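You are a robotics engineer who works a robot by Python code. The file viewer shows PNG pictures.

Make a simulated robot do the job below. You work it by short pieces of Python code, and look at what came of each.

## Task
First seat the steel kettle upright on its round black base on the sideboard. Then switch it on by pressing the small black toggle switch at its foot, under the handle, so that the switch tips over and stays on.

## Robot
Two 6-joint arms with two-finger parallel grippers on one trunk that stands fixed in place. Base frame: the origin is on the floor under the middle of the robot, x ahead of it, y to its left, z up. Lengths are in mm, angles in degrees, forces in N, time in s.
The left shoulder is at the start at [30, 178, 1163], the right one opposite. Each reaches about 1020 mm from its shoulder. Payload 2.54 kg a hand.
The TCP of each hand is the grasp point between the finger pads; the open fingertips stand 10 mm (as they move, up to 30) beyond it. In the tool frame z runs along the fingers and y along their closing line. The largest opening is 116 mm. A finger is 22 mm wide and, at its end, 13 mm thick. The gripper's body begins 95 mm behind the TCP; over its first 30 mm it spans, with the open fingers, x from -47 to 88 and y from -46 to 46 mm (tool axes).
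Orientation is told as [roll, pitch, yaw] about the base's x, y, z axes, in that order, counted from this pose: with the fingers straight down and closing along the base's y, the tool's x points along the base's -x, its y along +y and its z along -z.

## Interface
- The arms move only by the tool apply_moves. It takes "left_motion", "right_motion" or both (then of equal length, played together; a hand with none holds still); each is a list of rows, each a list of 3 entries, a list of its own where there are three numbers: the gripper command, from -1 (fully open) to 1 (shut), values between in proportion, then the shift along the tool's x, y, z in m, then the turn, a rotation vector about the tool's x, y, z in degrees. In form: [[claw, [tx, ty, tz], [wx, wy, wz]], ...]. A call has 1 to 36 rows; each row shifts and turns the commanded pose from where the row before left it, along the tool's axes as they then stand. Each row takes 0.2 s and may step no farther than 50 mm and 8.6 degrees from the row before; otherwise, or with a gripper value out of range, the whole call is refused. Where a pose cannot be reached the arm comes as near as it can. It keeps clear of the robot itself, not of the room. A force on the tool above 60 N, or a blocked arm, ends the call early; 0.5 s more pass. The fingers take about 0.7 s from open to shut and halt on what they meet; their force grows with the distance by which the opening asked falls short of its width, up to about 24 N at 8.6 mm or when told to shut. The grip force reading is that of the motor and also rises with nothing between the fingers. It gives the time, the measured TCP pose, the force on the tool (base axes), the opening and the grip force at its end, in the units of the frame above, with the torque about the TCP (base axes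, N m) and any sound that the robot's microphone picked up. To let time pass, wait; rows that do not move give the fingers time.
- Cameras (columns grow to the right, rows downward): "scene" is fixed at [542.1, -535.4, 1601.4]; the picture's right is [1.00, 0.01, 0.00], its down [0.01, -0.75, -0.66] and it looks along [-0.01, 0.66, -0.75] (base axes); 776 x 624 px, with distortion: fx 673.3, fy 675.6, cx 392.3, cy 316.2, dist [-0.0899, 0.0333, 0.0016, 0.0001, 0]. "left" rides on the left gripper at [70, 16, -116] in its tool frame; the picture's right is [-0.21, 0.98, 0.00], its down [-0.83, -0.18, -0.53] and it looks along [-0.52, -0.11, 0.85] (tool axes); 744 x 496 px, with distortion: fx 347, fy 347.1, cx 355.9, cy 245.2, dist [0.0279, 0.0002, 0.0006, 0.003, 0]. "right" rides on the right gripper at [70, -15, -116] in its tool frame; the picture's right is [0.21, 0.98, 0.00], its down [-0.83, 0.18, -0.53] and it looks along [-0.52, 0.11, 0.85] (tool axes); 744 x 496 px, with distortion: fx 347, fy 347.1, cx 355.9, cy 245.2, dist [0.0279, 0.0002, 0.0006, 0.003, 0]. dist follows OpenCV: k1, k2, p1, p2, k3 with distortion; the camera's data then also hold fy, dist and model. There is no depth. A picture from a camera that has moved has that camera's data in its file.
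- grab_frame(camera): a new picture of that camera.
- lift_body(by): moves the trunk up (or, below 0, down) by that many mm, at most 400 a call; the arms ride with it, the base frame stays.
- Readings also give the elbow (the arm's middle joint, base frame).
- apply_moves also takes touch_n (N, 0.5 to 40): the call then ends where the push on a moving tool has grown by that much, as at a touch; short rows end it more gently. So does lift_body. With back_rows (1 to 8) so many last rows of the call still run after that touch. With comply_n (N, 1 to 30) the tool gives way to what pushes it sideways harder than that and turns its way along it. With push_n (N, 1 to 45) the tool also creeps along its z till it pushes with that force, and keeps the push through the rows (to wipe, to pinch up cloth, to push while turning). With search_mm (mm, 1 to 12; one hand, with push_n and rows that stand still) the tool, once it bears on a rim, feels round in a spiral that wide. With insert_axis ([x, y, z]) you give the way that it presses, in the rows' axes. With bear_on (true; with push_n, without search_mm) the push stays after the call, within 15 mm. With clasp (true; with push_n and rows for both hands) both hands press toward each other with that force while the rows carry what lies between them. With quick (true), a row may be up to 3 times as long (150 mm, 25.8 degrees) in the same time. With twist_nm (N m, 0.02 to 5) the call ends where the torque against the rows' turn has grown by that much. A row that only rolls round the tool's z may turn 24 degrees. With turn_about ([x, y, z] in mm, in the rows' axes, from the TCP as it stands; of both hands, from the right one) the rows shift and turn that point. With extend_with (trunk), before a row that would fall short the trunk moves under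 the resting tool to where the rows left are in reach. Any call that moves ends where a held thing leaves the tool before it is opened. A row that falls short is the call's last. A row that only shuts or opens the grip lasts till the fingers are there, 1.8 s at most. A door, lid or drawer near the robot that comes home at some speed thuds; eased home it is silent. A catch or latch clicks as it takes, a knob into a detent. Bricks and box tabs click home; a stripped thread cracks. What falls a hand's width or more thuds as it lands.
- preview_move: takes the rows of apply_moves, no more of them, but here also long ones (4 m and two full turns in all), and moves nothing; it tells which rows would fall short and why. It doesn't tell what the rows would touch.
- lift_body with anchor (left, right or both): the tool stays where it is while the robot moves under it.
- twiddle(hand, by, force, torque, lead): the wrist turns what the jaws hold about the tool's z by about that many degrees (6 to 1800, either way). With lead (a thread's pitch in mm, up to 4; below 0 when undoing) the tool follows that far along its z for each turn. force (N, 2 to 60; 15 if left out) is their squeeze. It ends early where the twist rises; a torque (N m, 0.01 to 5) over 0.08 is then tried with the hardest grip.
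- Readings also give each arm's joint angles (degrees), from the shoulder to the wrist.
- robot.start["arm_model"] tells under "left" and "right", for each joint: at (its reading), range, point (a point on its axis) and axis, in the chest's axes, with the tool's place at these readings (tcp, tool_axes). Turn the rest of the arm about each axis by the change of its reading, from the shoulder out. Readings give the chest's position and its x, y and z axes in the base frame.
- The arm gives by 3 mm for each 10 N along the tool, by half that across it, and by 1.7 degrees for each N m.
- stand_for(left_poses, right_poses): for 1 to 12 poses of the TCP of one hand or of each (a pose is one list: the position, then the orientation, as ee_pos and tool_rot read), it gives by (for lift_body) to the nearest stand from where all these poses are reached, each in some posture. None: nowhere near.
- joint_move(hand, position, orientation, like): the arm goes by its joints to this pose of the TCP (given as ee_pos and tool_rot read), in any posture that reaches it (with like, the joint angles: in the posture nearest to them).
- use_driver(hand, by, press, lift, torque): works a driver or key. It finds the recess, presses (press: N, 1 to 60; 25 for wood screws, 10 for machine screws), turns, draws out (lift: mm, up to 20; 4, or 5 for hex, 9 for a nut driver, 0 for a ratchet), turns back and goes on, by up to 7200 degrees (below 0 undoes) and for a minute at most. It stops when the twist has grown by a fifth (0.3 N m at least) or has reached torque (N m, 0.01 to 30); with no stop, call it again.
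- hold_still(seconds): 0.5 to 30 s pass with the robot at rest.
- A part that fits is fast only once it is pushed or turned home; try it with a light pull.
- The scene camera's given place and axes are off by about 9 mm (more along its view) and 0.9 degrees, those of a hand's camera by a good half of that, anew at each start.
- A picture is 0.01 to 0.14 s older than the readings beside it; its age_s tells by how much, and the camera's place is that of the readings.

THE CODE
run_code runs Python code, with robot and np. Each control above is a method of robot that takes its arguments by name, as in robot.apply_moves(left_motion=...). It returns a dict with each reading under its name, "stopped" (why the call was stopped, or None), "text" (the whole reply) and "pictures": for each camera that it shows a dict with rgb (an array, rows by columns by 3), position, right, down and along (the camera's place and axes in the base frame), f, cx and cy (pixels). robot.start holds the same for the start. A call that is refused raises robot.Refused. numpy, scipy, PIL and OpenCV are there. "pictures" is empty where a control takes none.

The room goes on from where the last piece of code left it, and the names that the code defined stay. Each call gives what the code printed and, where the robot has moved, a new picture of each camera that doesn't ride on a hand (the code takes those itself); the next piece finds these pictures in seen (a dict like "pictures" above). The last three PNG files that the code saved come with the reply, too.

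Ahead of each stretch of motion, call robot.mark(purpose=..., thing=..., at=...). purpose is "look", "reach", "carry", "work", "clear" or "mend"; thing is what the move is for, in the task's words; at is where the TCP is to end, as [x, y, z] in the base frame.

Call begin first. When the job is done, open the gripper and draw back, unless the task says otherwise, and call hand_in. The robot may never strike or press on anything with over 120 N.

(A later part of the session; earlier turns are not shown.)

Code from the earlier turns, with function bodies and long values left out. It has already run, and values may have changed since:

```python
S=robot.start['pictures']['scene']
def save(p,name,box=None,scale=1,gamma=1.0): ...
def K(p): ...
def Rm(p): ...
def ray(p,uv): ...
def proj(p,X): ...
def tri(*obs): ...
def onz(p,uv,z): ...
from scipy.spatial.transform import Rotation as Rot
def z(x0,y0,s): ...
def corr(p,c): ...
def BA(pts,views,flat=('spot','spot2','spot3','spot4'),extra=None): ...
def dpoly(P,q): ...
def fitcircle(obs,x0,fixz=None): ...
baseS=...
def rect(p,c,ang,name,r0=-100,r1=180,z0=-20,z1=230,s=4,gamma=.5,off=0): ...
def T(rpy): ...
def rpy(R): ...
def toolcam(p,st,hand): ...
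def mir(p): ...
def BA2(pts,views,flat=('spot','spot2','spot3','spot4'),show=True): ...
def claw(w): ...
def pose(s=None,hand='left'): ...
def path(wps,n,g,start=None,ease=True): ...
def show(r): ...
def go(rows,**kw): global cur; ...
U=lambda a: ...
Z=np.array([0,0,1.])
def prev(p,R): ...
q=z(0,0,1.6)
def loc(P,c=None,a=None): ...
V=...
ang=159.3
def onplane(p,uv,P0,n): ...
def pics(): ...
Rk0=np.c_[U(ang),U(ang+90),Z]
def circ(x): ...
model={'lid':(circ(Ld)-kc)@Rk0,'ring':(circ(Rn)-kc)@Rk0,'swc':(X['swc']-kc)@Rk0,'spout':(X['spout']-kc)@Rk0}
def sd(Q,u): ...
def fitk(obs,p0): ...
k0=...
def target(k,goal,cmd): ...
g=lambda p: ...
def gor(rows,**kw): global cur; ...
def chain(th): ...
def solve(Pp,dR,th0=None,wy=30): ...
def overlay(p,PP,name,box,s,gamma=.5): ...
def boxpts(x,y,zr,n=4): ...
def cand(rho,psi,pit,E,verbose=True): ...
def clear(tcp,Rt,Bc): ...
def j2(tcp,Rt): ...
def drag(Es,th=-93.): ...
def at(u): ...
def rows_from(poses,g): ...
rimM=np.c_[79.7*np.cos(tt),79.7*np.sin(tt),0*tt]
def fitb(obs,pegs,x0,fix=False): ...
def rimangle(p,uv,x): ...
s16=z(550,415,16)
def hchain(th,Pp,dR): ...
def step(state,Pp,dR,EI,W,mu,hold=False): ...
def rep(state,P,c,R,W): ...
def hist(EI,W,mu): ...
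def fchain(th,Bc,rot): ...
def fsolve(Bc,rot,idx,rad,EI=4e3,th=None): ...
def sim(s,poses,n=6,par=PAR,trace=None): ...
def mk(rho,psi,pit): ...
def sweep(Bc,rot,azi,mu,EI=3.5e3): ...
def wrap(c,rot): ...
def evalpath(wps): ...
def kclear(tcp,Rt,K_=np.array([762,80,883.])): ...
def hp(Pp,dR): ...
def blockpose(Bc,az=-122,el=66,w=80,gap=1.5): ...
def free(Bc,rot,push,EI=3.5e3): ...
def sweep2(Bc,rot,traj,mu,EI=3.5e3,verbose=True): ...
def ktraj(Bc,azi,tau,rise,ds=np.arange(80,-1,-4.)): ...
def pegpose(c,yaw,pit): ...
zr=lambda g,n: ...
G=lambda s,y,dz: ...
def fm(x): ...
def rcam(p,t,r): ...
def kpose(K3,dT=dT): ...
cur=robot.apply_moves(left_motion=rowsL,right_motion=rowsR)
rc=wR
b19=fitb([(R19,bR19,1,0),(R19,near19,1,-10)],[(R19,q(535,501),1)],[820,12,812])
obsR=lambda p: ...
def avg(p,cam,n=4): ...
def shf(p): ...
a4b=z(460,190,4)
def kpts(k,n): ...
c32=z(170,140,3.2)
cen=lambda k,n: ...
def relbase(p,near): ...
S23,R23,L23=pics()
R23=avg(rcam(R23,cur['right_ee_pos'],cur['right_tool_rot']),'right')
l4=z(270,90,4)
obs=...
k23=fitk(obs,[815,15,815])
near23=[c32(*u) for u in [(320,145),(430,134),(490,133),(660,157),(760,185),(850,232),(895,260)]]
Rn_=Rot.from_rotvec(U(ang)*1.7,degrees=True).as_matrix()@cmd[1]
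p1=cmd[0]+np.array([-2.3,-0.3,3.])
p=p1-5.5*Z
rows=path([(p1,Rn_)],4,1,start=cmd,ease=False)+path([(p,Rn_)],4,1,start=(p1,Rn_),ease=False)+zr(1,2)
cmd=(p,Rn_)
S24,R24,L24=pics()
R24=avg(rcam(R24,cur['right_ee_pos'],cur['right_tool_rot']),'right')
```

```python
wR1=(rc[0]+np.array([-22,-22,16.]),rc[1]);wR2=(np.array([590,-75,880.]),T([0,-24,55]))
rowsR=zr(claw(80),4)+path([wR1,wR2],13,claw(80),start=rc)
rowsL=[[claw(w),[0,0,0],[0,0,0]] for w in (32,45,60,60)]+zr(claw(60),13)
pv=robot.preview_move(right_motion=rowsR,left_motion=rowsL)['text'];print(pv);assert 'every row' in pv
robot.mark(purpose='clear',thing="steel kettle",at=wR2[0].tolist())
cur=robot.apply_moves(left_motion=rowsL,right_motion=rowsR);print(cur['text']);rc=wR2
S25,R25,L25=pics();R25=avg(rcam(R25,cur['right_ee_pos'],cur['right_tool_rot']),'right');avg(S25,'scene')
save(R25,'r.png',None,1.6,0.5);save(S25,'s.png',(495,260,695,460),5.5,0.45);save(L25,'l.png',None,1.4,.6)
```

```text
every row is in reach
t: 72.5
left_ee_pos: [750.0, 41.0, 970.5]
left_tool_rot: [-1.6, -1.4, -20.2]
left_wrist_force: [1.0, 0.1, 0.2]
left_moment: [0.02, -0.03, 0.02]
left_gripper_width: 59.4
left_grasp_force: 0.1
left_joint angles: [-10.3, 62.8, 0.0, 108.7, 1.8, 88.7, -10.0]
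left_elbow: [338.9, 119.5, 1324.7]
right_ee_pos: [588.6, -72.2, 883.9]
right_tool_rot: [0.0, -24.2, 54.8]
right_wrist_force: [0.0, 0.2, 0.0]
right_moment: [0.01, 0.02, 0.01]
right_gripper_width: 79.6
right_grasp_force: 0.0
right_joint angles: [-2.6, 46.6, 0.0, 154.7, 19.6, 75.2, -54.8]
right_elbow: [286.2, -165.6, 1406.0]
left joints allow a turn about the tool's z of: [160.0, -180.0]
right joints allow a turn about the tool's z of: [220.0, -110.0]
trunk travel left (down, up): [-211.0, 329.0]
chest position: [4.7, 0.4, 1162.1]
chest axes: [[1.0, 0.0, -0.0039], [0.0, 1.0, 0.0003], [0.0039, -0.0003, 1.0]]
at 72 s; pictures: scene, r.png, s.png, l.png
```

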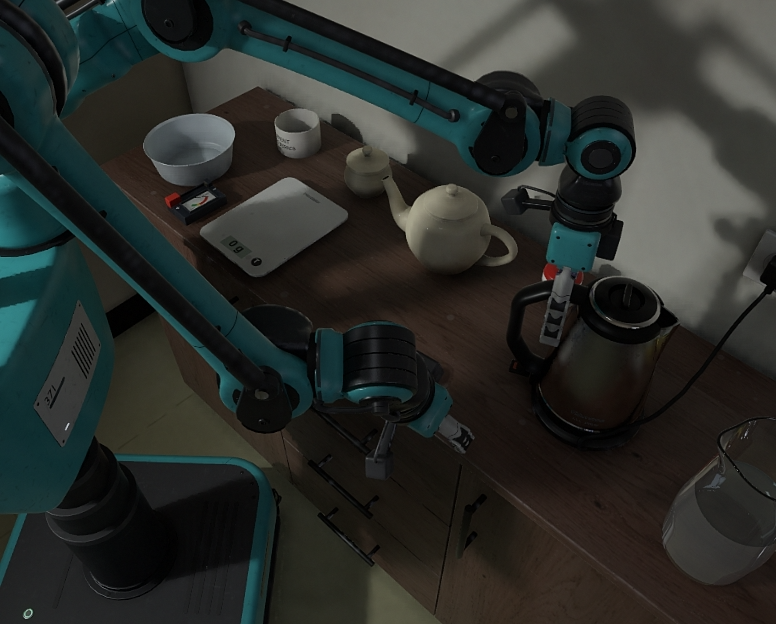

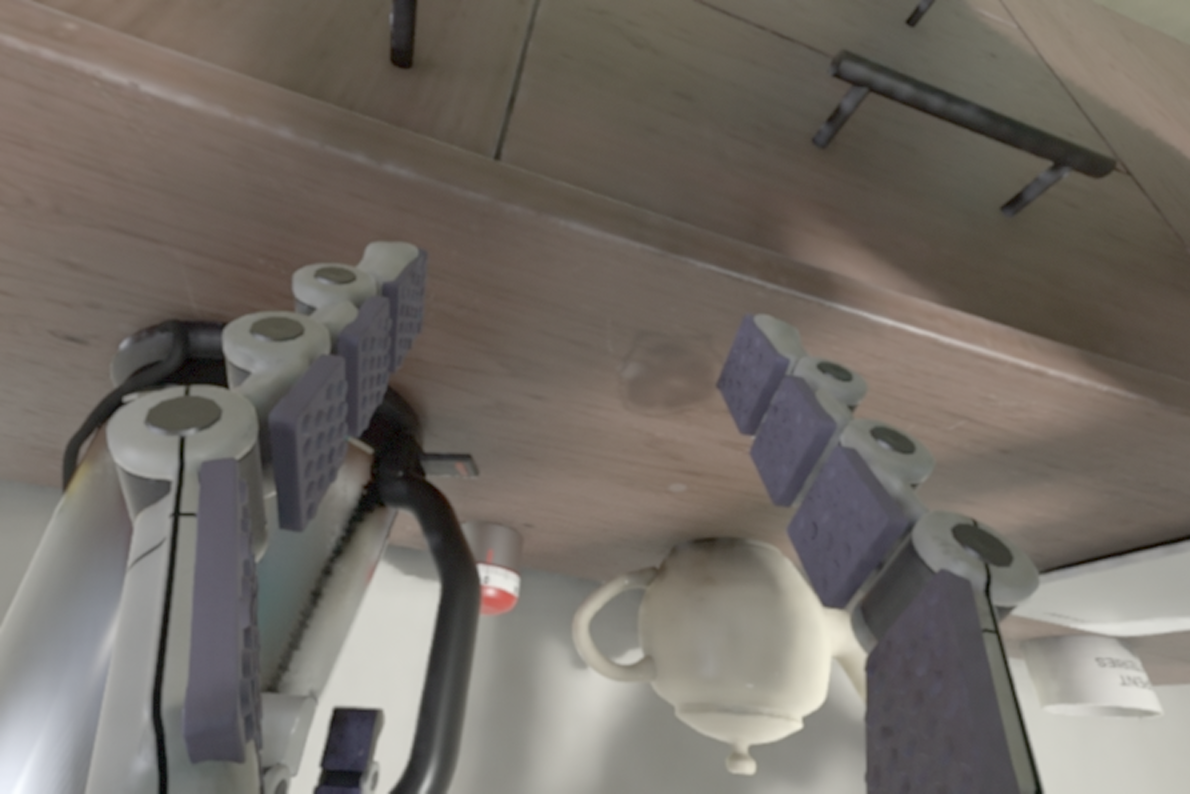

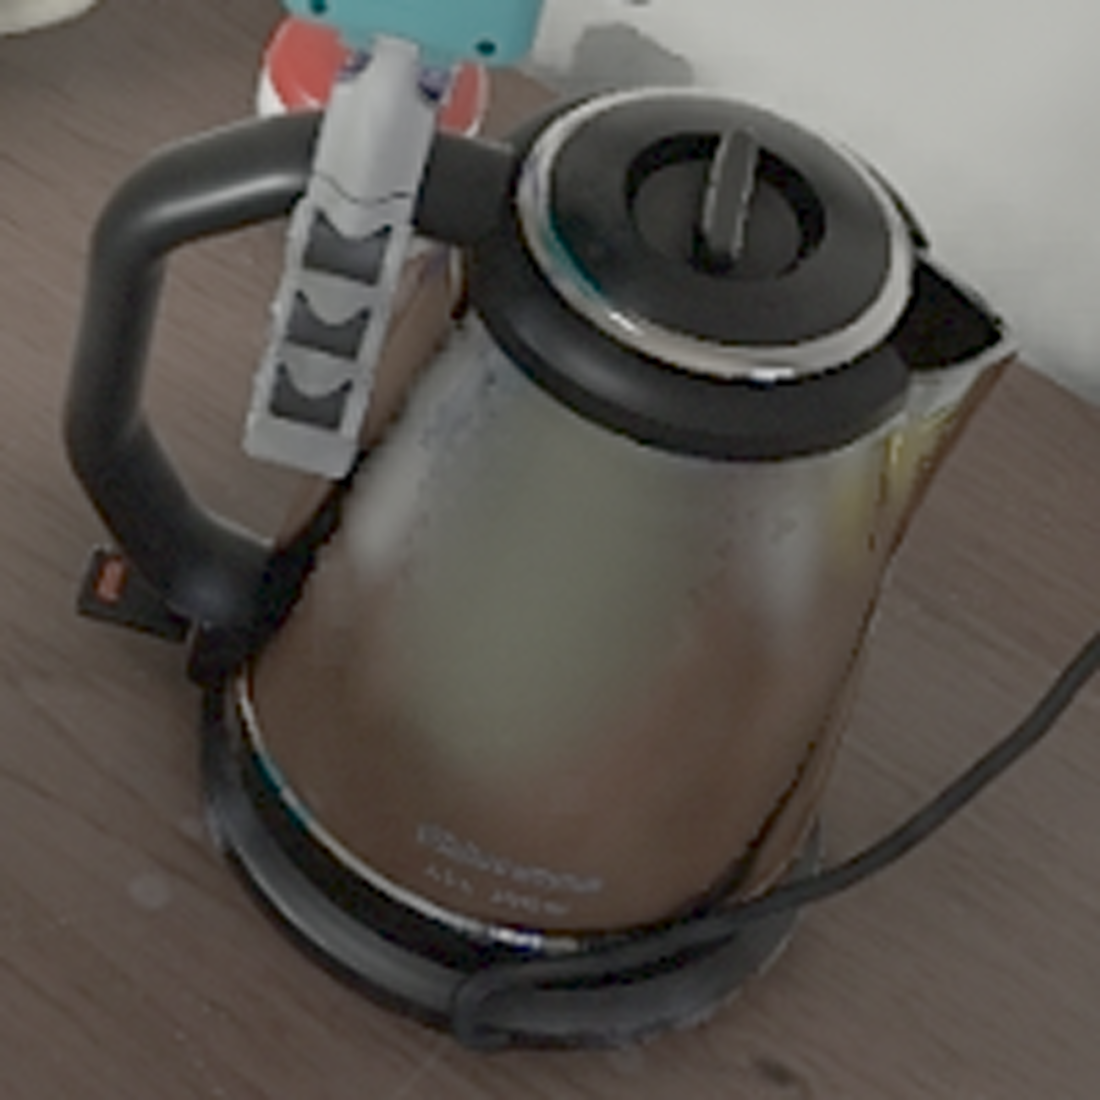

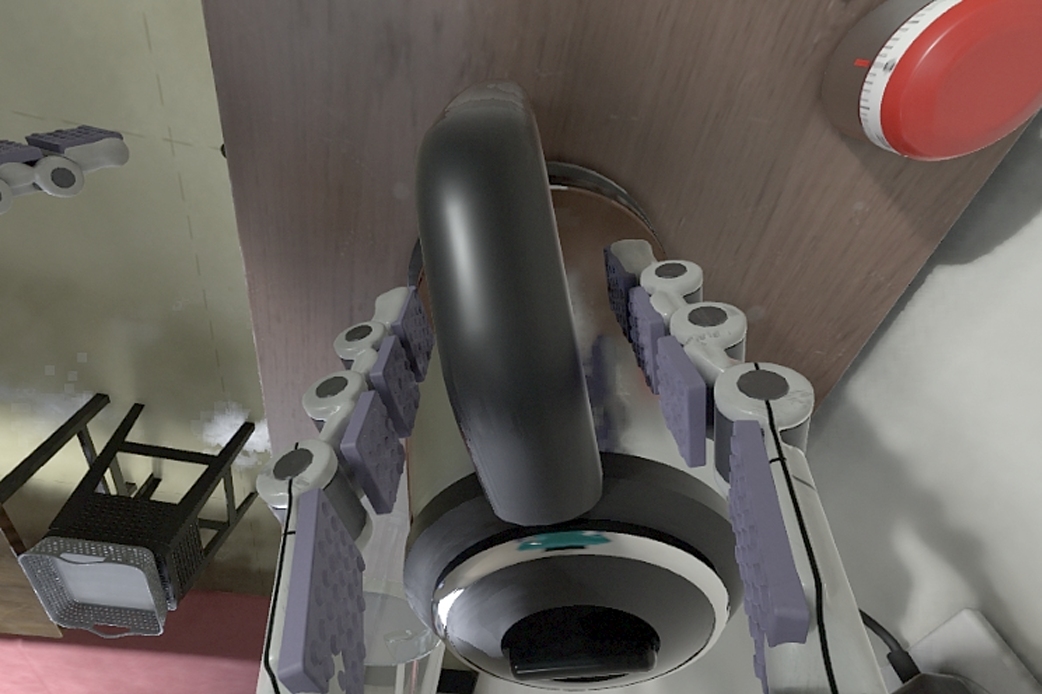

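```python
a55=z(495,260,5.5);l14=z(0,0,1.4)
obs=[(S25,'lid',[a55(*u) for u in [(516,195),(545,127),(650,87),(830,140),(885,195),(912,270),(880,340),(770,382),(620,333),(550,268)]]),(S25,'spout',a55(1016,345)),(S25,'swc',a55(80,606)),
(S25,'ring',[a55(*u) for u in [(243,690),(265,765),(330,845),(400,895),(500,933),(560,944)]]),
(L25,'lid',[l14(*u) for u in [(430,610),(460,557),(560,531),(660,545),(715,590),(731,630),(700,668),(600,692),(470,665)]]),
(L25,'ring',[l14(*u) for u in [(560,187),(600,193),(640,215),(660,243)]])]
k25=fitk(obs,[815,15,815]);print('rel tilt',(k25[3:]-k0[3:]).round(1),'foot centre',cen(k25,'foot').round(1))
fitk(obs[:4],[815,15,815])
bS25=[a55(*u) for u in [(203,720),(205,790),(225,850),(310,945),(420,1005),(620,1040),(720,1008),(785,945),(818,860)]]
b25=fitb([(S25,bS25,1,0),(L25,[l14(*u) for u in [(552,161),(600,172),(640,205),(415,245),(408,280)]],1,-1)],[],[814,14,811],fix=True)
fitb([(V['S'],baseS,1,0)],[],[824,0,811],fix=True)
print(rimangle(S25,a55(512,1042),b25),rimangle(V['S'],s16(445,590),np.array([823.6,-1.5,811,0,0])))
Rk=Rk0@Rot.from_rotvec(k25[3:],degrees=True).as_matrix()
print('swc',(Rk@model['swc']+k25[:3]).round(1),tri((S25,a55(80,606)),(R25,q(473,457))),tri((S25,a55(96,548)),(R25,q(480,476))))
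overlay(S25,[rimM[::5]+b25[:3],kpts(k25,'ring')],'s.png',(495,330,695,460),5.5,.45)
rect(R25,k25[:3]+[3,0,0],157.5,'r.png',r0=50,r1=190,z0=-30,z1=110,s=7)
```

```text
pose [817.5  18.9 817.   -0.9   0.4   1.3] rms 2.46
rel tilt [-0.7  0.2  1.3] foot centre [816.3  17.9 819. ]
pose [816.6  19.  809.3   0.2   0.2   0.2] rms 0.62
base [813.7  13.4 811.    0.   -0. ] rms 1.37
base [823.9  -1.2 811.   -0.    0. ] rms 0.44
(np.float64(-98.5), array([801.9, -65.5, 805.9]), np.float64(1.0)) (np.float64(-118.0), array([786.2, -71.9, 806. ]), np.float64(0.9))
swc [704.5  46.9 833.7] (array([704. ,  46.5, 828.4]), [array([0.3, 0.3]), array([0.6, 0.4])]) (array([709.8,  63.8, 830.2]), [array([0.3, 0.4]), array([0.7, 0.5])])
code7:13: RuntimeWarning: invalid value encountered in sqrt
  im=(255*(im/255.)**gamma).astype(np.uint8);ov=im.copy()
code7:13: RuntimeWarning: invalid value encountered in cast
  im=(255*(im/255.)**gamma).astype(np.uint8);ov=im.copy()
at 72 s; pictures: s.png, r.png
```

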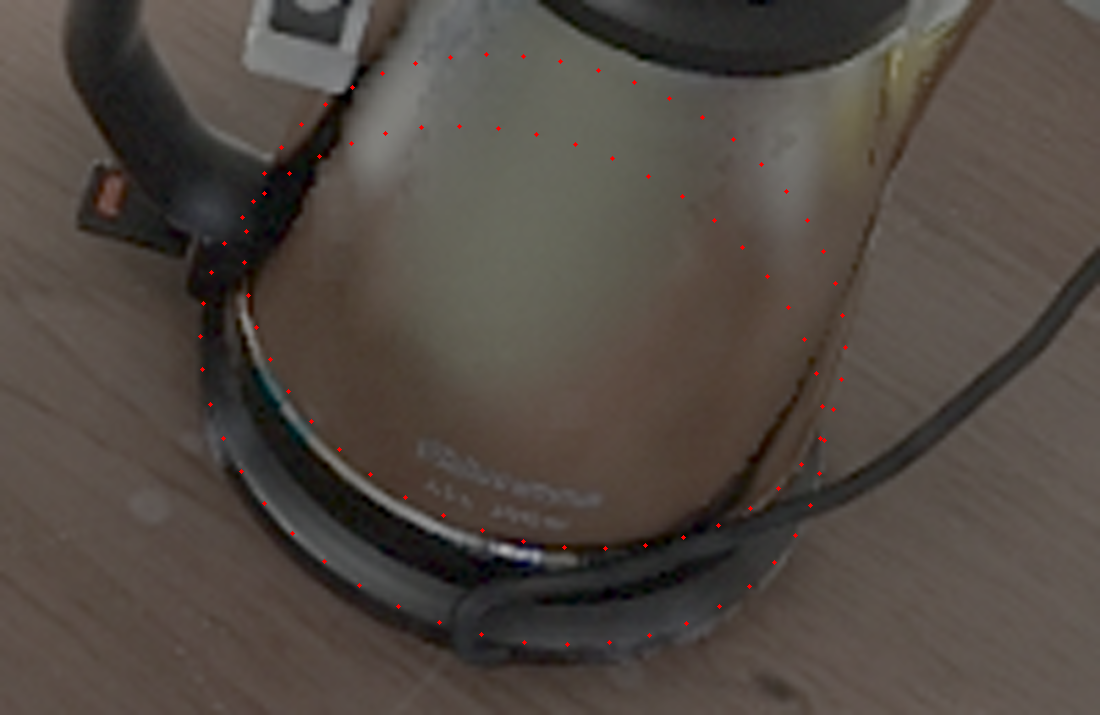

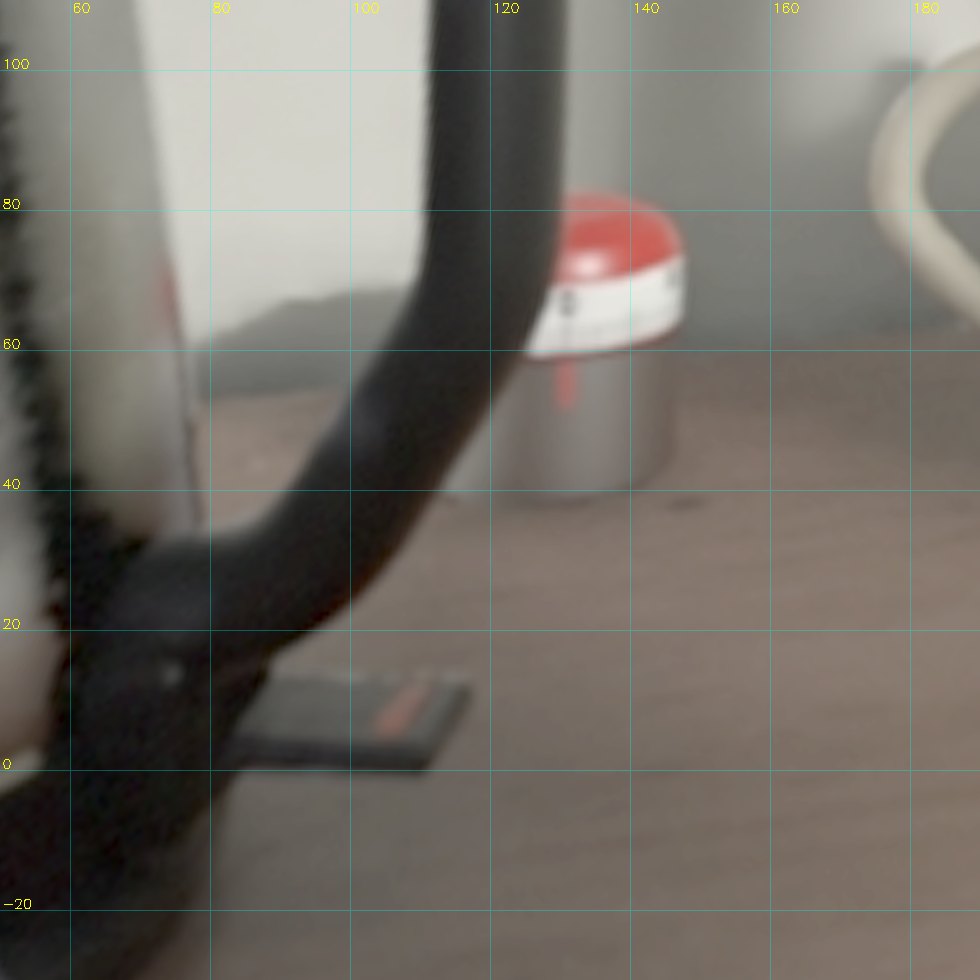

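```python
sw=np.array([707.5,55.3,829.5]);an=160.;u_=U(an)
loff=np.array([0,0,0.])
cmd=(np.array([750.2,40.5,970.3]),T([-1.5,-1.45,-20.4]))
def tp(r,zz,pit):
    R=T([0,pit,an-180]);return (sw+(r-118)*u_+(zz-16.5)*Z-29*R[:,2],R)
wps=[tp(150,126,-20),tp(169,80,-38),tp(128,29,-38)]
state={'shut':False}
def gf(p,i):
    if (p-sw)@u_+118>172: state['shut']=True
    return 1 if state['shut'] else claw(60)
rows=path(wps,20,gf,start=cmd);print([round(r[0],1) for r in rows])
pv=robot.preview_move(left_motion=rows+path([tp(116,4,-38)],3,1,start=wps[-1]))['text'];print(pv);assert 'every row' in pv
robot.mark(purpose='reach',thing="toggle switch",at=tp(118,16.5,-38)[0].tolist())
go(rows);cmd=wps[-1];print(cmd[0])
S26,R26,L26=pics();R26=avg(rcam(R26,cur['right_ee_pos'],cur['right_tool_rot']),'right');avg(S26,'scene')
ko=sw-118*u_-16.5*Z
def side(p,name): p=dict(p);p['rgb']=np.clip(p['rgb'],0,255).astype(np.uint8);rect(p,ko,an,name,r0=60,r1=190,z0=-25,z1=95,s=7)
side(R26,'r.png');side(S26,'s.png');save(L26,'l.png',None,1.5,.6)
```

```text
[-0.0, -0.0, -0.0, -0.0, -0.0, -0.0, -0.0, -0.0, -0.0, -0.0, 1.0, 1.0, 1.0, 1.0, 1.0, 1.0, 1.0, 1.0, 1.0, 1.0]
every row is in reach
t: 76.9
left_ee_pos: [680.8, 63.0, 860.5]
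left_tool_rot: [-0.1, -37.4, -20.4]
left_wrist_force: [-0.5, -0.2, -0.6]
left_moment: [0.06, 0.01, -0.01]
left_gripper_width: 0.0
left_grasp_force: 18.2
left_joint angles: [-7.1, 55.6, 0.0, 158.7, 10.0, 53.5, -16.5]
left_elbow: [316.9, 143.5, 1362.6]
right_ee_pos: [588.7, -72.1, 884.0]
right_tool_rot: [0.1, -24.2, 54.7]
right_wrist_force: [-0.3, -1.5, 1.0]
right_moment: [0.0, 0.01, -0.01]
right_gripper_width: 79.6
right_grasp_force: 0.0
right_joint angles: [-2.6, 46.7, 0.0, 154.6, 19.6, 75.3, -54.8]
right_elbow: [286.8, -165.3, 1403.7]
left joints allow a turn about the tool's z of: [150.0, -190.0]
trunk travel left (down, up): [-211.0, 329.0]
chest position: [3.6, 0.0, 1161.7]
chest axes: [[1.0, 0.0, -0.0036], [0.0, 1.0, 0.0001], [0.0036, -0.0001, 1.0]]
[681.32562998  64.82669159 864.85231185]
at 77 s; pictures: scene, r.png, s.png, l.png
```

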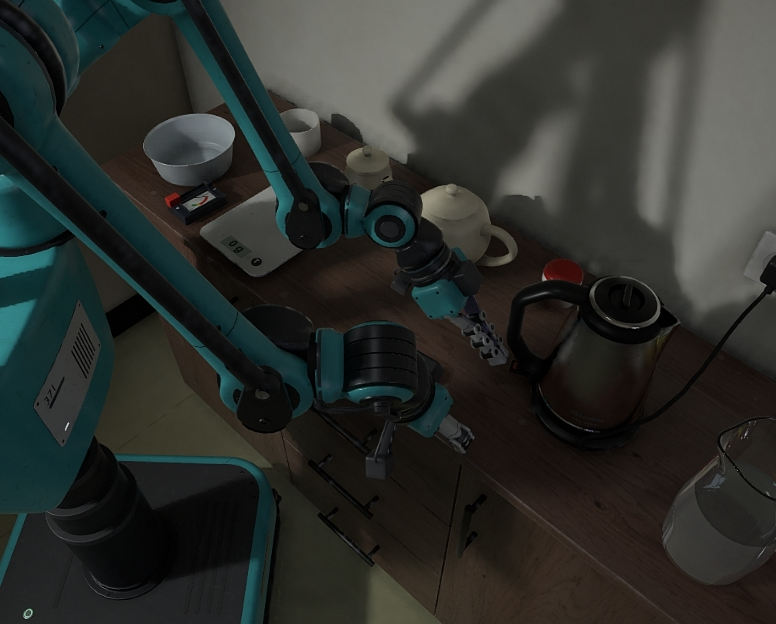

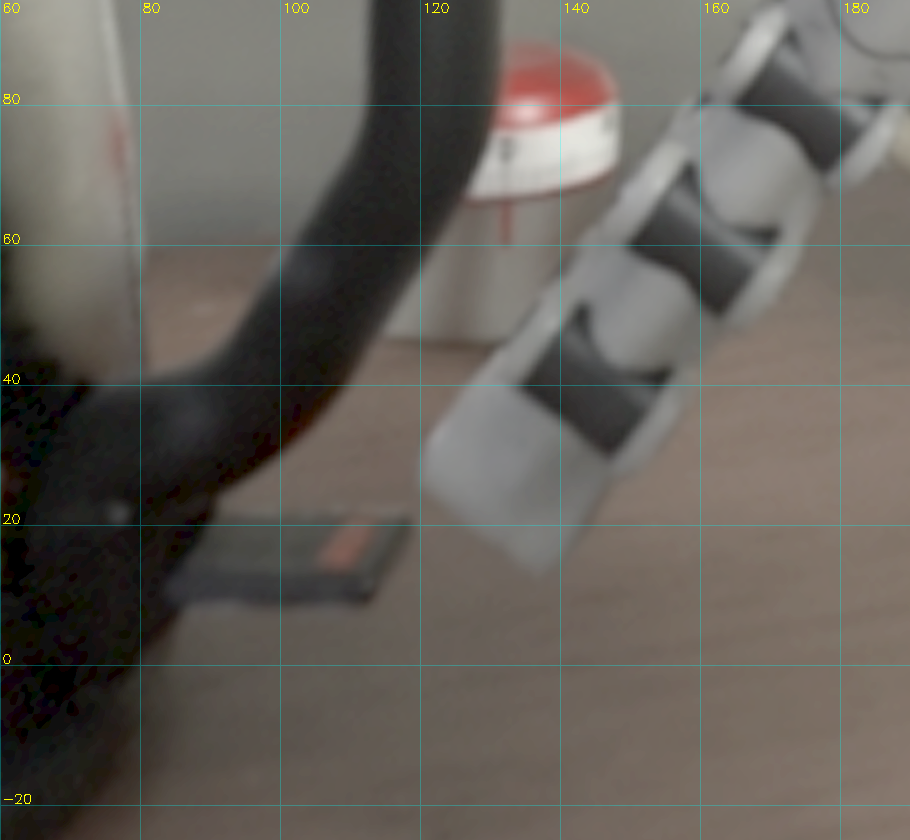

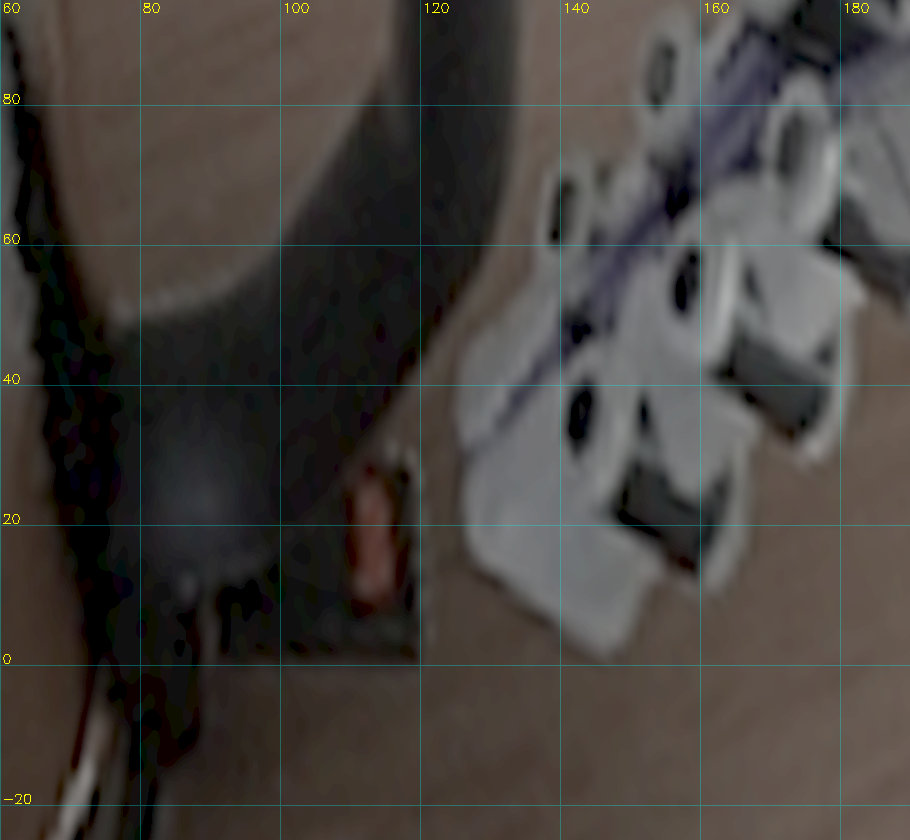

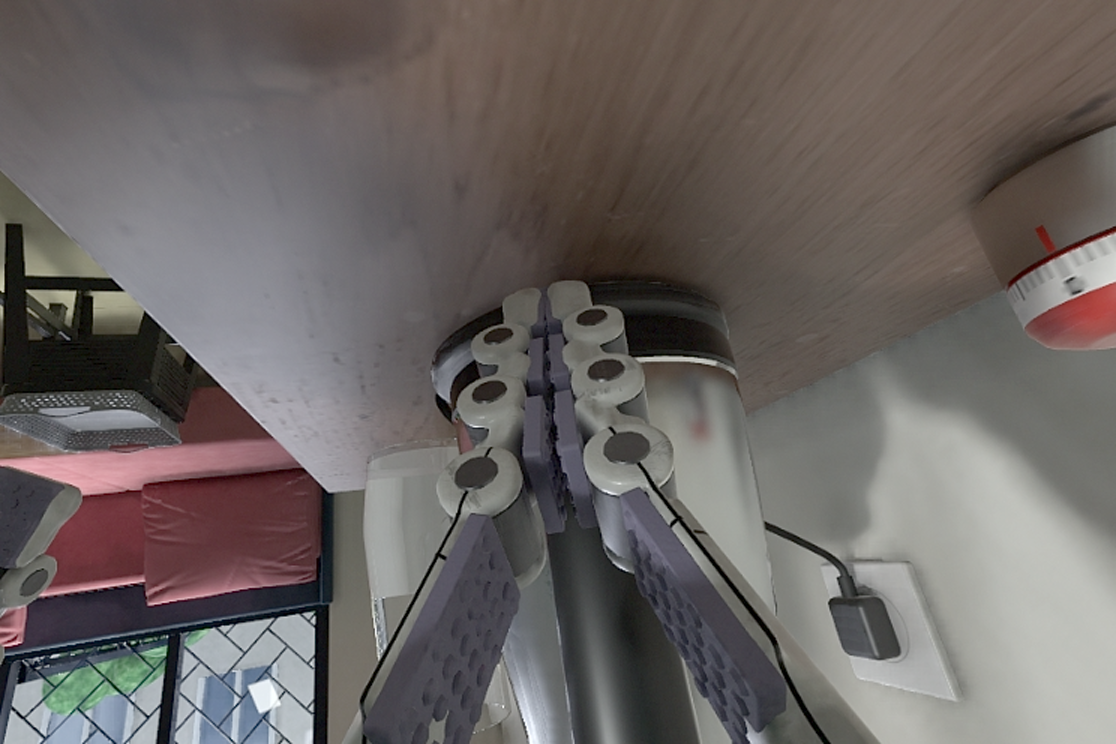

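```python
p1=cmd[0]-16.9*u_-6.6*Z-2*U(an+90)
robot.mark(purpose='work',thing="toggle switch",at=(p1-17*Z-4*u_).tolist())
dirp=-(np.cos(np.radians(74))*u_+np.sin(np.radians(74))*Z)
p2=p1+18*dirp
rows=path([(p1,cmd[1])],4,1,start=cmd,ease=False)+path([(p2,cmd[1])],14,1,start=(p1,cmd[1]),ease=False)
z_before=np.array(cur['left_ee_pos'])
go(rows,touch_n=7);print(np.array(cur['left_ee_pos'])-z_before)
S27,R27,L27=pics();R27=avg(rcam(R27,cur['right_ee_pos'],cur['right_tool_rot']),'right');avg(S27,'scene')
side(R27,'r.png');side(S27,'s.png')
```

```text
t: 80.1
left_ee_pos: [696.5, 57.5, 846.6]
left_tool_rot: [-0.1, -37.4, -20.2]
left_wrist_force: [-2.4, 1.1, 1.1]
left_moment: [-0.01, 0.04, -0.01]
left_gripper_width: 0.0
left_grasp_force: 17.9
left_joint angles: [-7.4, 59.0, 0.0, 157.3, 9.8, 53.6, -16.1]
left_elbow: [330.8, 137.1, 1342.8]
right_ee_pos: [588.5, -72.1, 884.0]
right_tool_rot: [0.1, -24.2, 54.8]
right_wrist_force: [-1.2, -0.2, 0.2]
right_moment: [0.02, 0.01, -0.03]
right_gripper_width: 79.6
right_grasp_force: 0.0
right_joint angles: [-2.6, 46.7, 0.0, 154.6, 19.6, 75.4, -54.8]
right_elbow: [286.8, -165.3, 1403.7]
left joints allow a turn about the tool's z of: [150.0, -190.0]
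trunk travel left (down, up): [-211.0, 329.0]
chest position: [3.0, -0.9, 1162.1]
chest axes: [[1.0, 0.0, -0.0032], [0.0, 1.0, 0.0001], [0.0032, -0.0001, 1.0]]
heard: click
stopped in row 14 (left hand): the force on the tool changed by as much as was asked; the commanded pose now lies on the row's line, as far along as the tool got
[ 15.7  -5.5 -13.9]
at 80 s; pictures: scene, r.png, s.png
```

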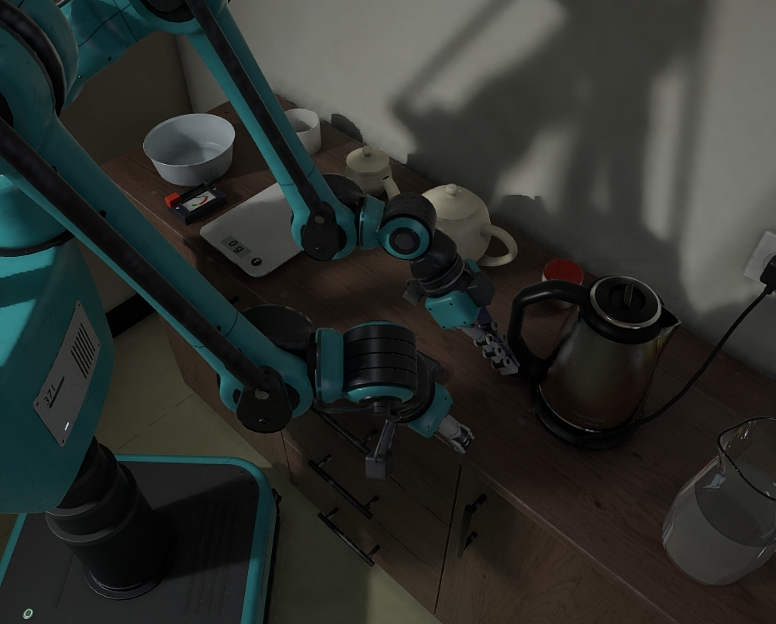

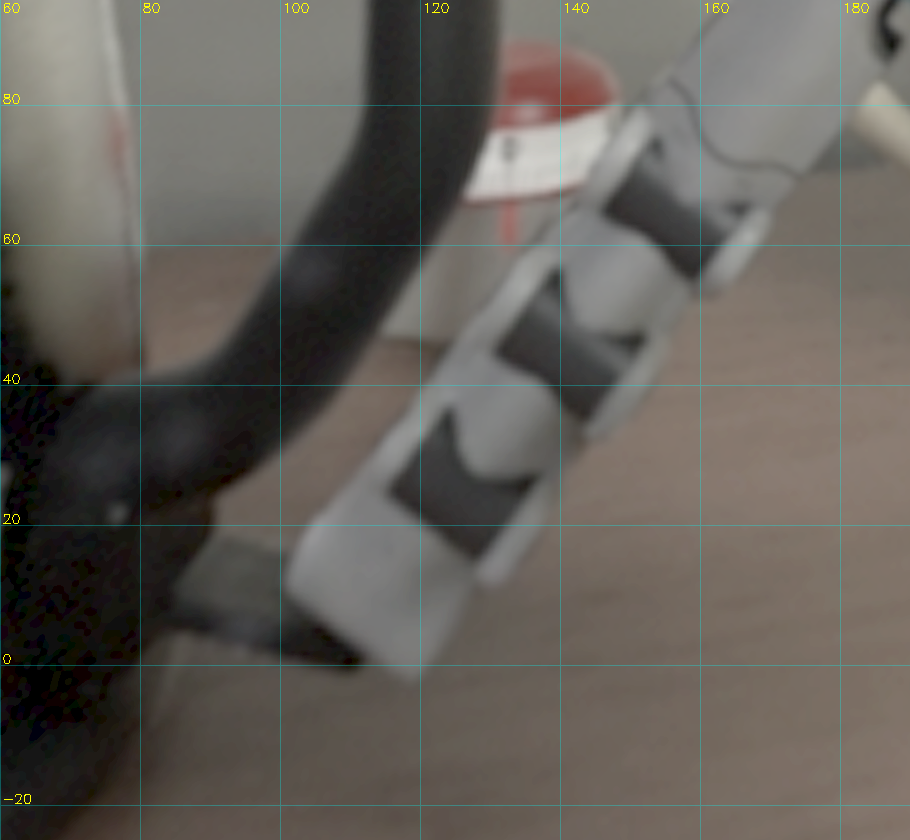

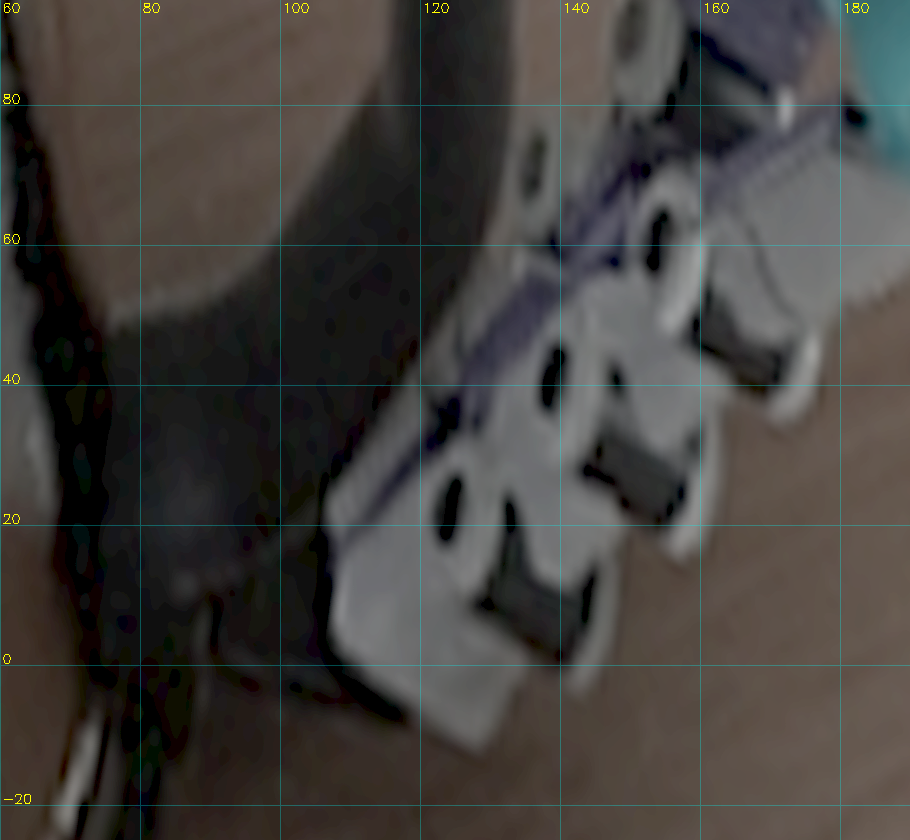

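```python
cmd=pose();p=cmd[0]-140*cmd[1][:,2]+15*u_
robot.mark(purpose='clear',thing="toggle switch",at=p.tolist())
rows=path([(p,cmd[1])],10,lambda P,i:1 if i<3 else -1,start=cmd)
cur=robot.apply_moves(left_motion=rows,right_motion=zr(-1,10));print(cur['text'])
cur=robot.hold_still(seconds=2);print(cur['text'][-200:])
S28,R28,L28=pics();R28=avg(rcam(R28,cur['right_ee_pos'],cur['right_tool_rot']),'right');avg(S28,'scene')
side(R28,'r.png');save(S28,'s.png',(495,260,695,460),5,0.45);save(L28['rgb'][::-1,::-1],'l.png',None,1.6,.6)
```

```text
t: 83.2
left_ee_pos: [604.6, 93.9, 957.0]
left_tool_rot: [0.2, -37.6, -20.3]
left_wrist_force: [-0.3, 0.3, -0.1]
left_moment: [-0.01, 0.01, -0.05]
left_gripper_width: 116.1
left_grasp_force: 0.1
left_joint angles: [-4.4, 34.6, 0.0, 156.4, 11.8, 53.9, -19.8]
left_elbow: [227.5, 163.0, 1454.6]
right_ee_pos: [588.5, -72.1, 883.7]
right_tool_rot: [0.2, -24.2, 54.7]
right_wrist_force: [-0.3, -0.2, -0.7]
right_moment: [0.02, 0.04, 0.01]
right_gripper_width: 116.1
right_grasp_force: 0.0
right_joint angles: [-2.6, 46.8, 0.0, 154.6, 19.6, 75.4, -54.8]
right_elbow: [288.6, -165.4, 1405.1]
left joints allow a turn about the tool's z of: [150.0, -190.0]
right joints allow a turn about the tool's z of: [220.0, -110.0]
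trunk travel left (down, up): [-211.0, 329.0]
chest position: [3.1, -0.8, 1162.1]
chest axes: [[1.0, 0.0, -0.0032], [0.0, 1.0, 0.0], [0.0032, 0.0, 1.0]]
.4, -54.8]
right_elbow: [286.6, -166.6, 1404.4]
trunk travel left (down, up): [-211.0, 329.0]
chest position: [3.1, -0.8, 1162.1]
chest axes: [[1.0, 0.0, -0.0032], [0.0, 1.0, 0.0], [0.0032, 0.0, 1.0]]
at 85 s; pictures: scene, r.png, s.png, l.png
```

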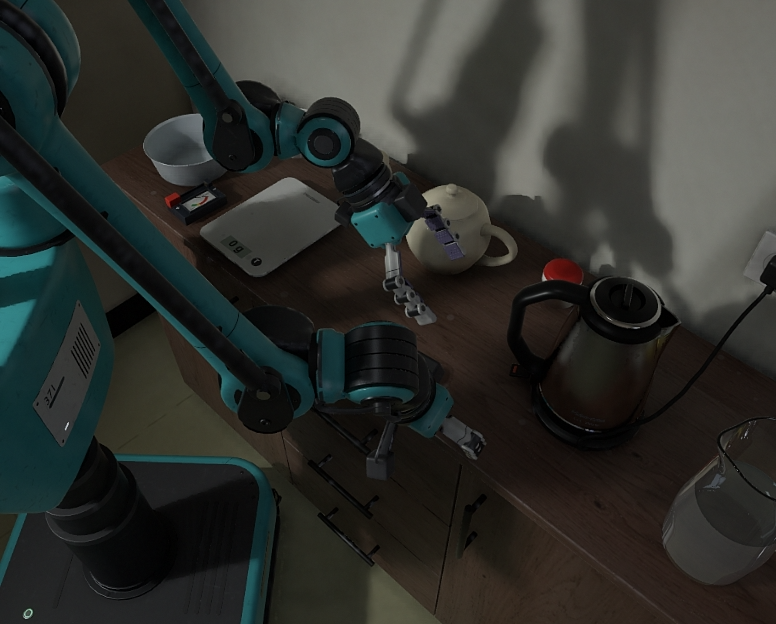

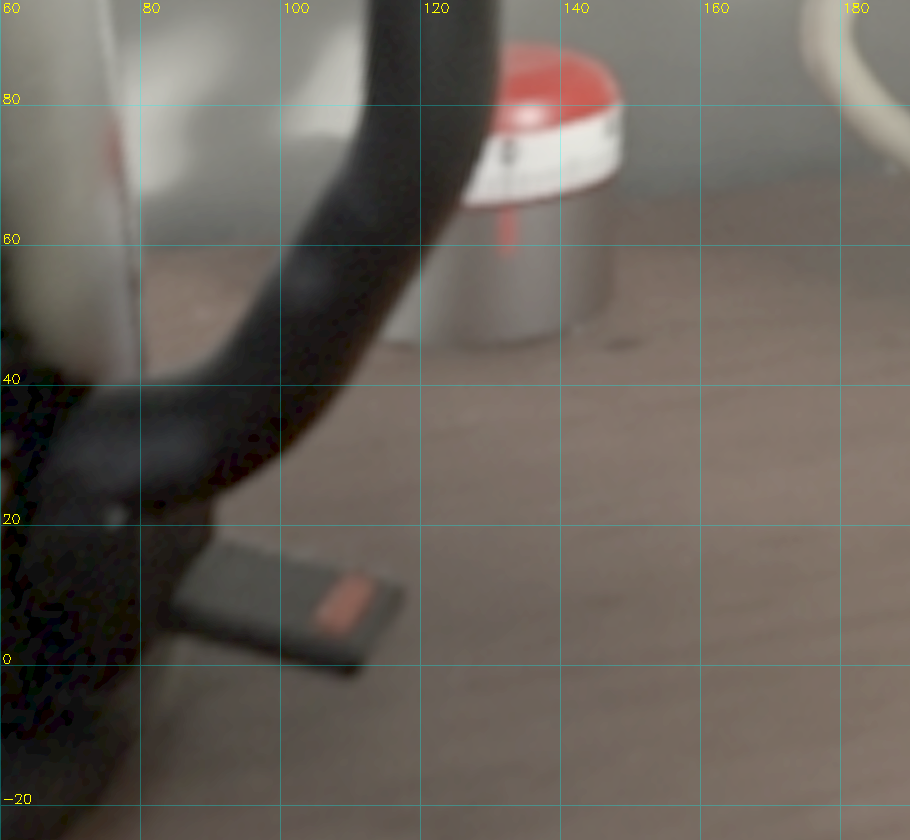

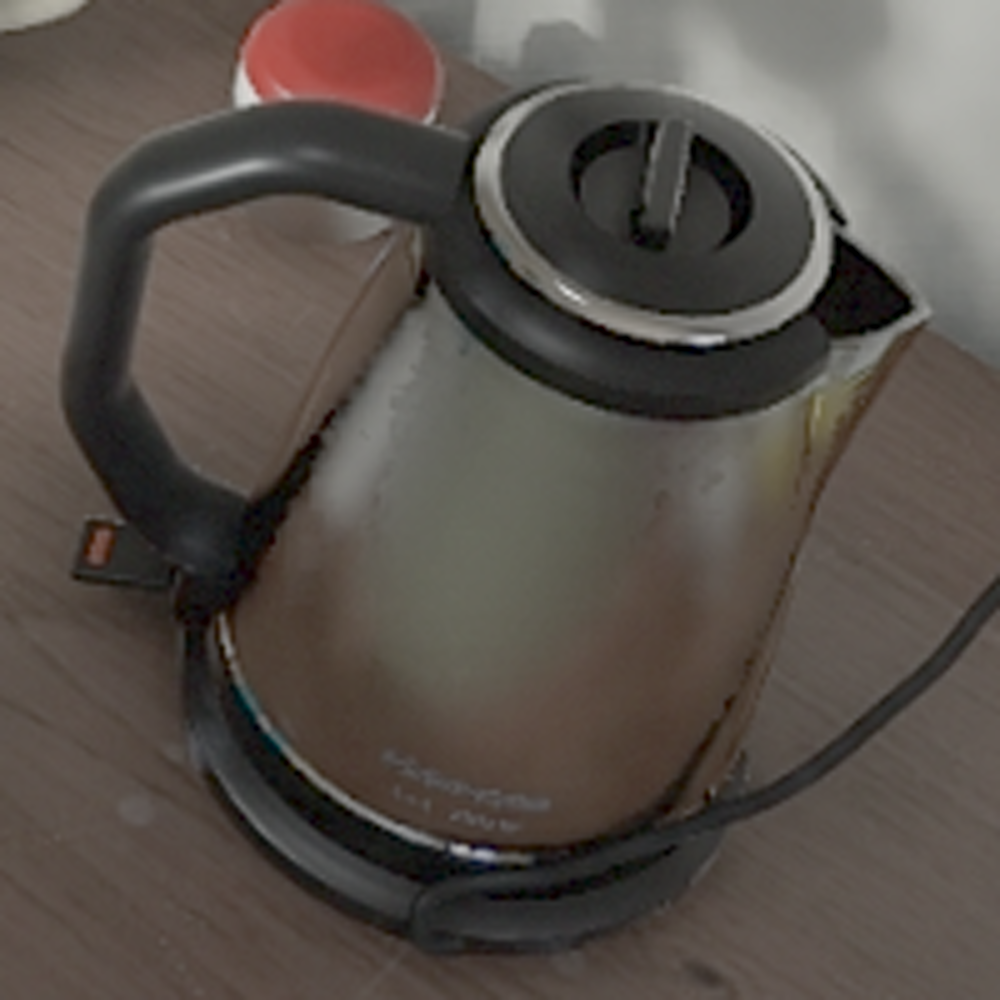

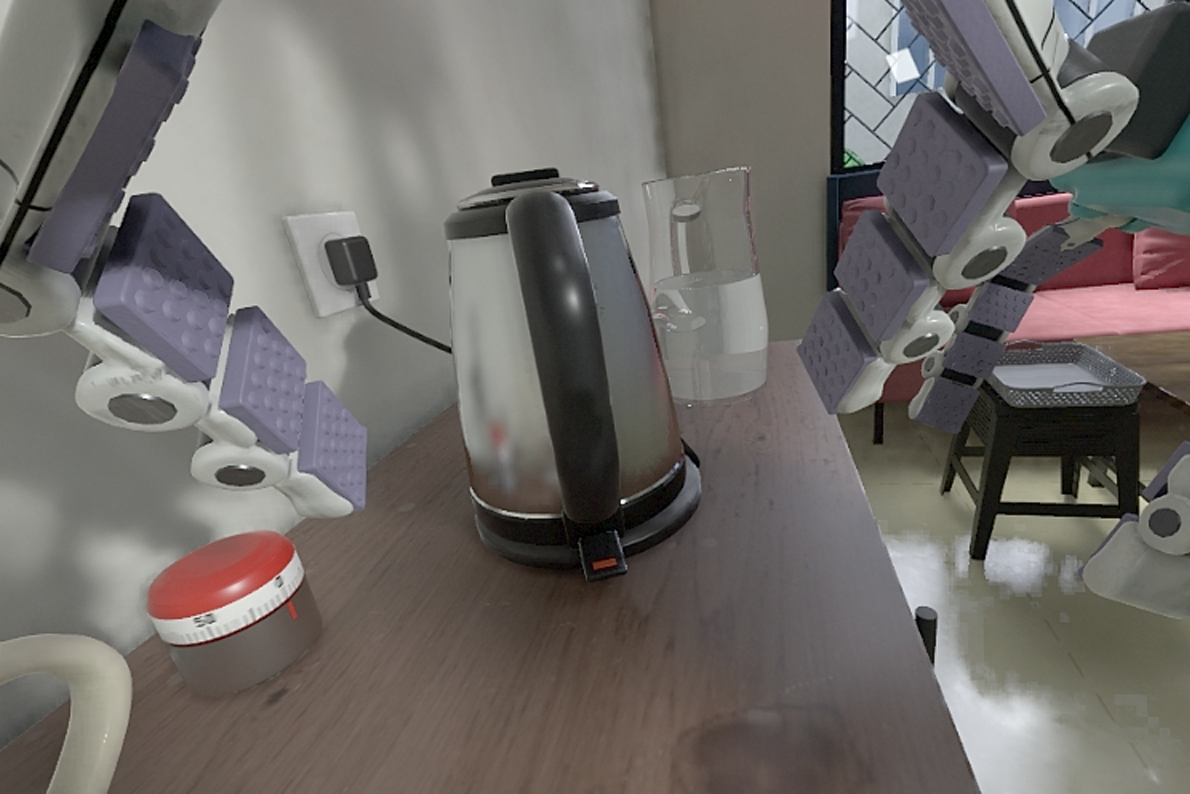

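```python
avg(L28,'left')
fl_=lambda u,v:(743-q(u,v)[0],495-q(u,v)[1])
print('ring',fitcircle([(L28,[fl_(*u) for u in [(472,490),(490,507),(525,516),(555,516),(630,500),(660,484),(683,462)]])],np.array([816,16,837,75.]),fixz=837))
print('base',fitcircle([(L28,[fl_(*u) for u in [(480,535),(500,556),(540,566),(575,567),(640,553),(680,528),(700,500)]])],np.array([816,16,801,80.]),fixz=801))
save(L28['rgb'][::-1,::-1],'l.png',(280,260,460,375),6.5,.45)
save(np.dstack([g(S),g({'rgb':S28['rgb'].astype(np.uint8)}),g({'rgb':S28['rgb'].astype(np.uint8)})]),'d.png',None,1.4,.6)
```

```text
ring (array([814.2,  15.1, 834.8,  75.1]), array([ 0.1, -0.1, -0.2,  0.2, -0.1,  0.2, -0.1]))
base (array([818.4,  10.8, 809.8,  81.1]), array([-0. , -0.3,  0.6,  0.2, -0.6,  0.1,  0.1]))
at 85 s; pictures: l.png, d.png
```

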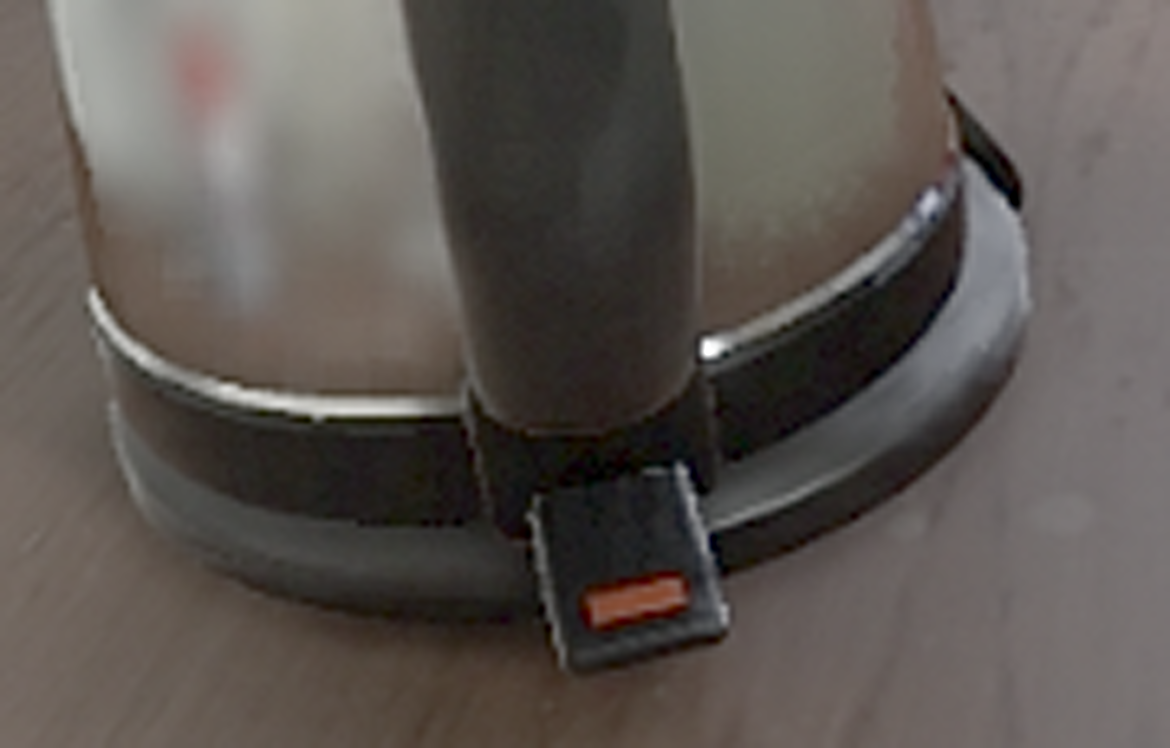

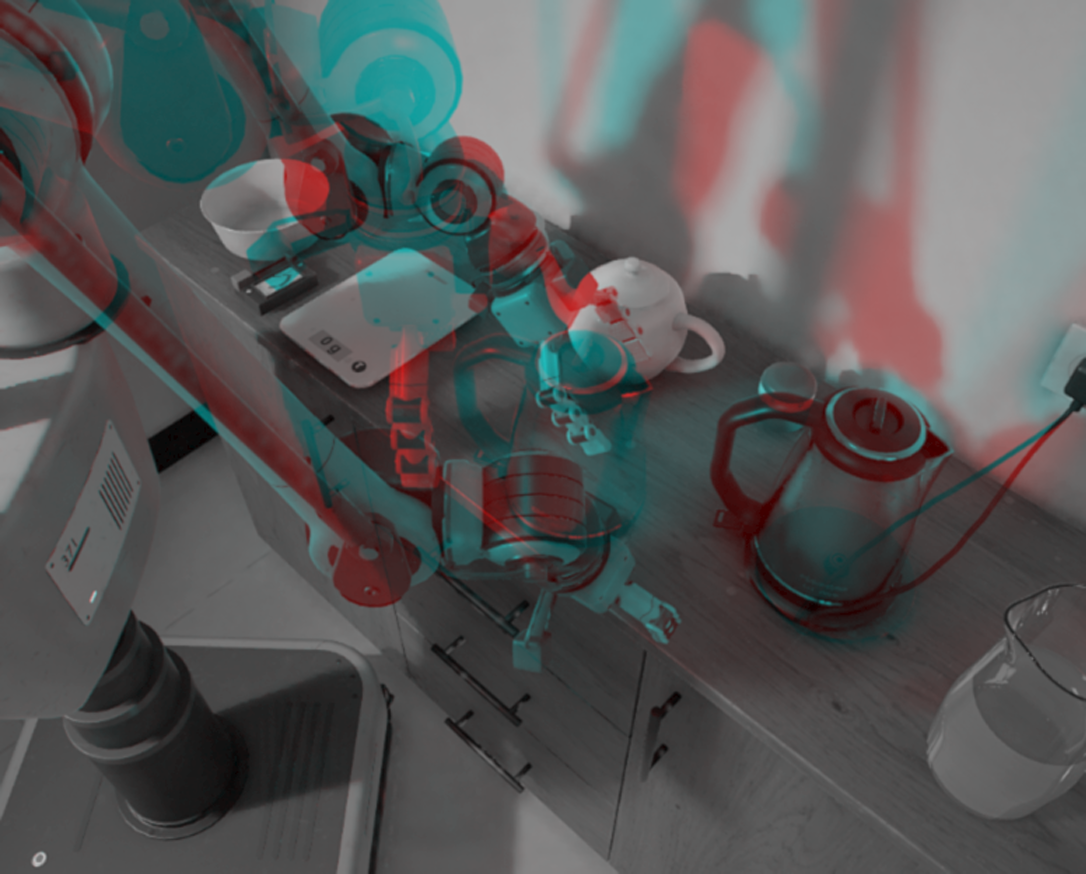

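Request:
hand_in()

```text
Handed in.
```

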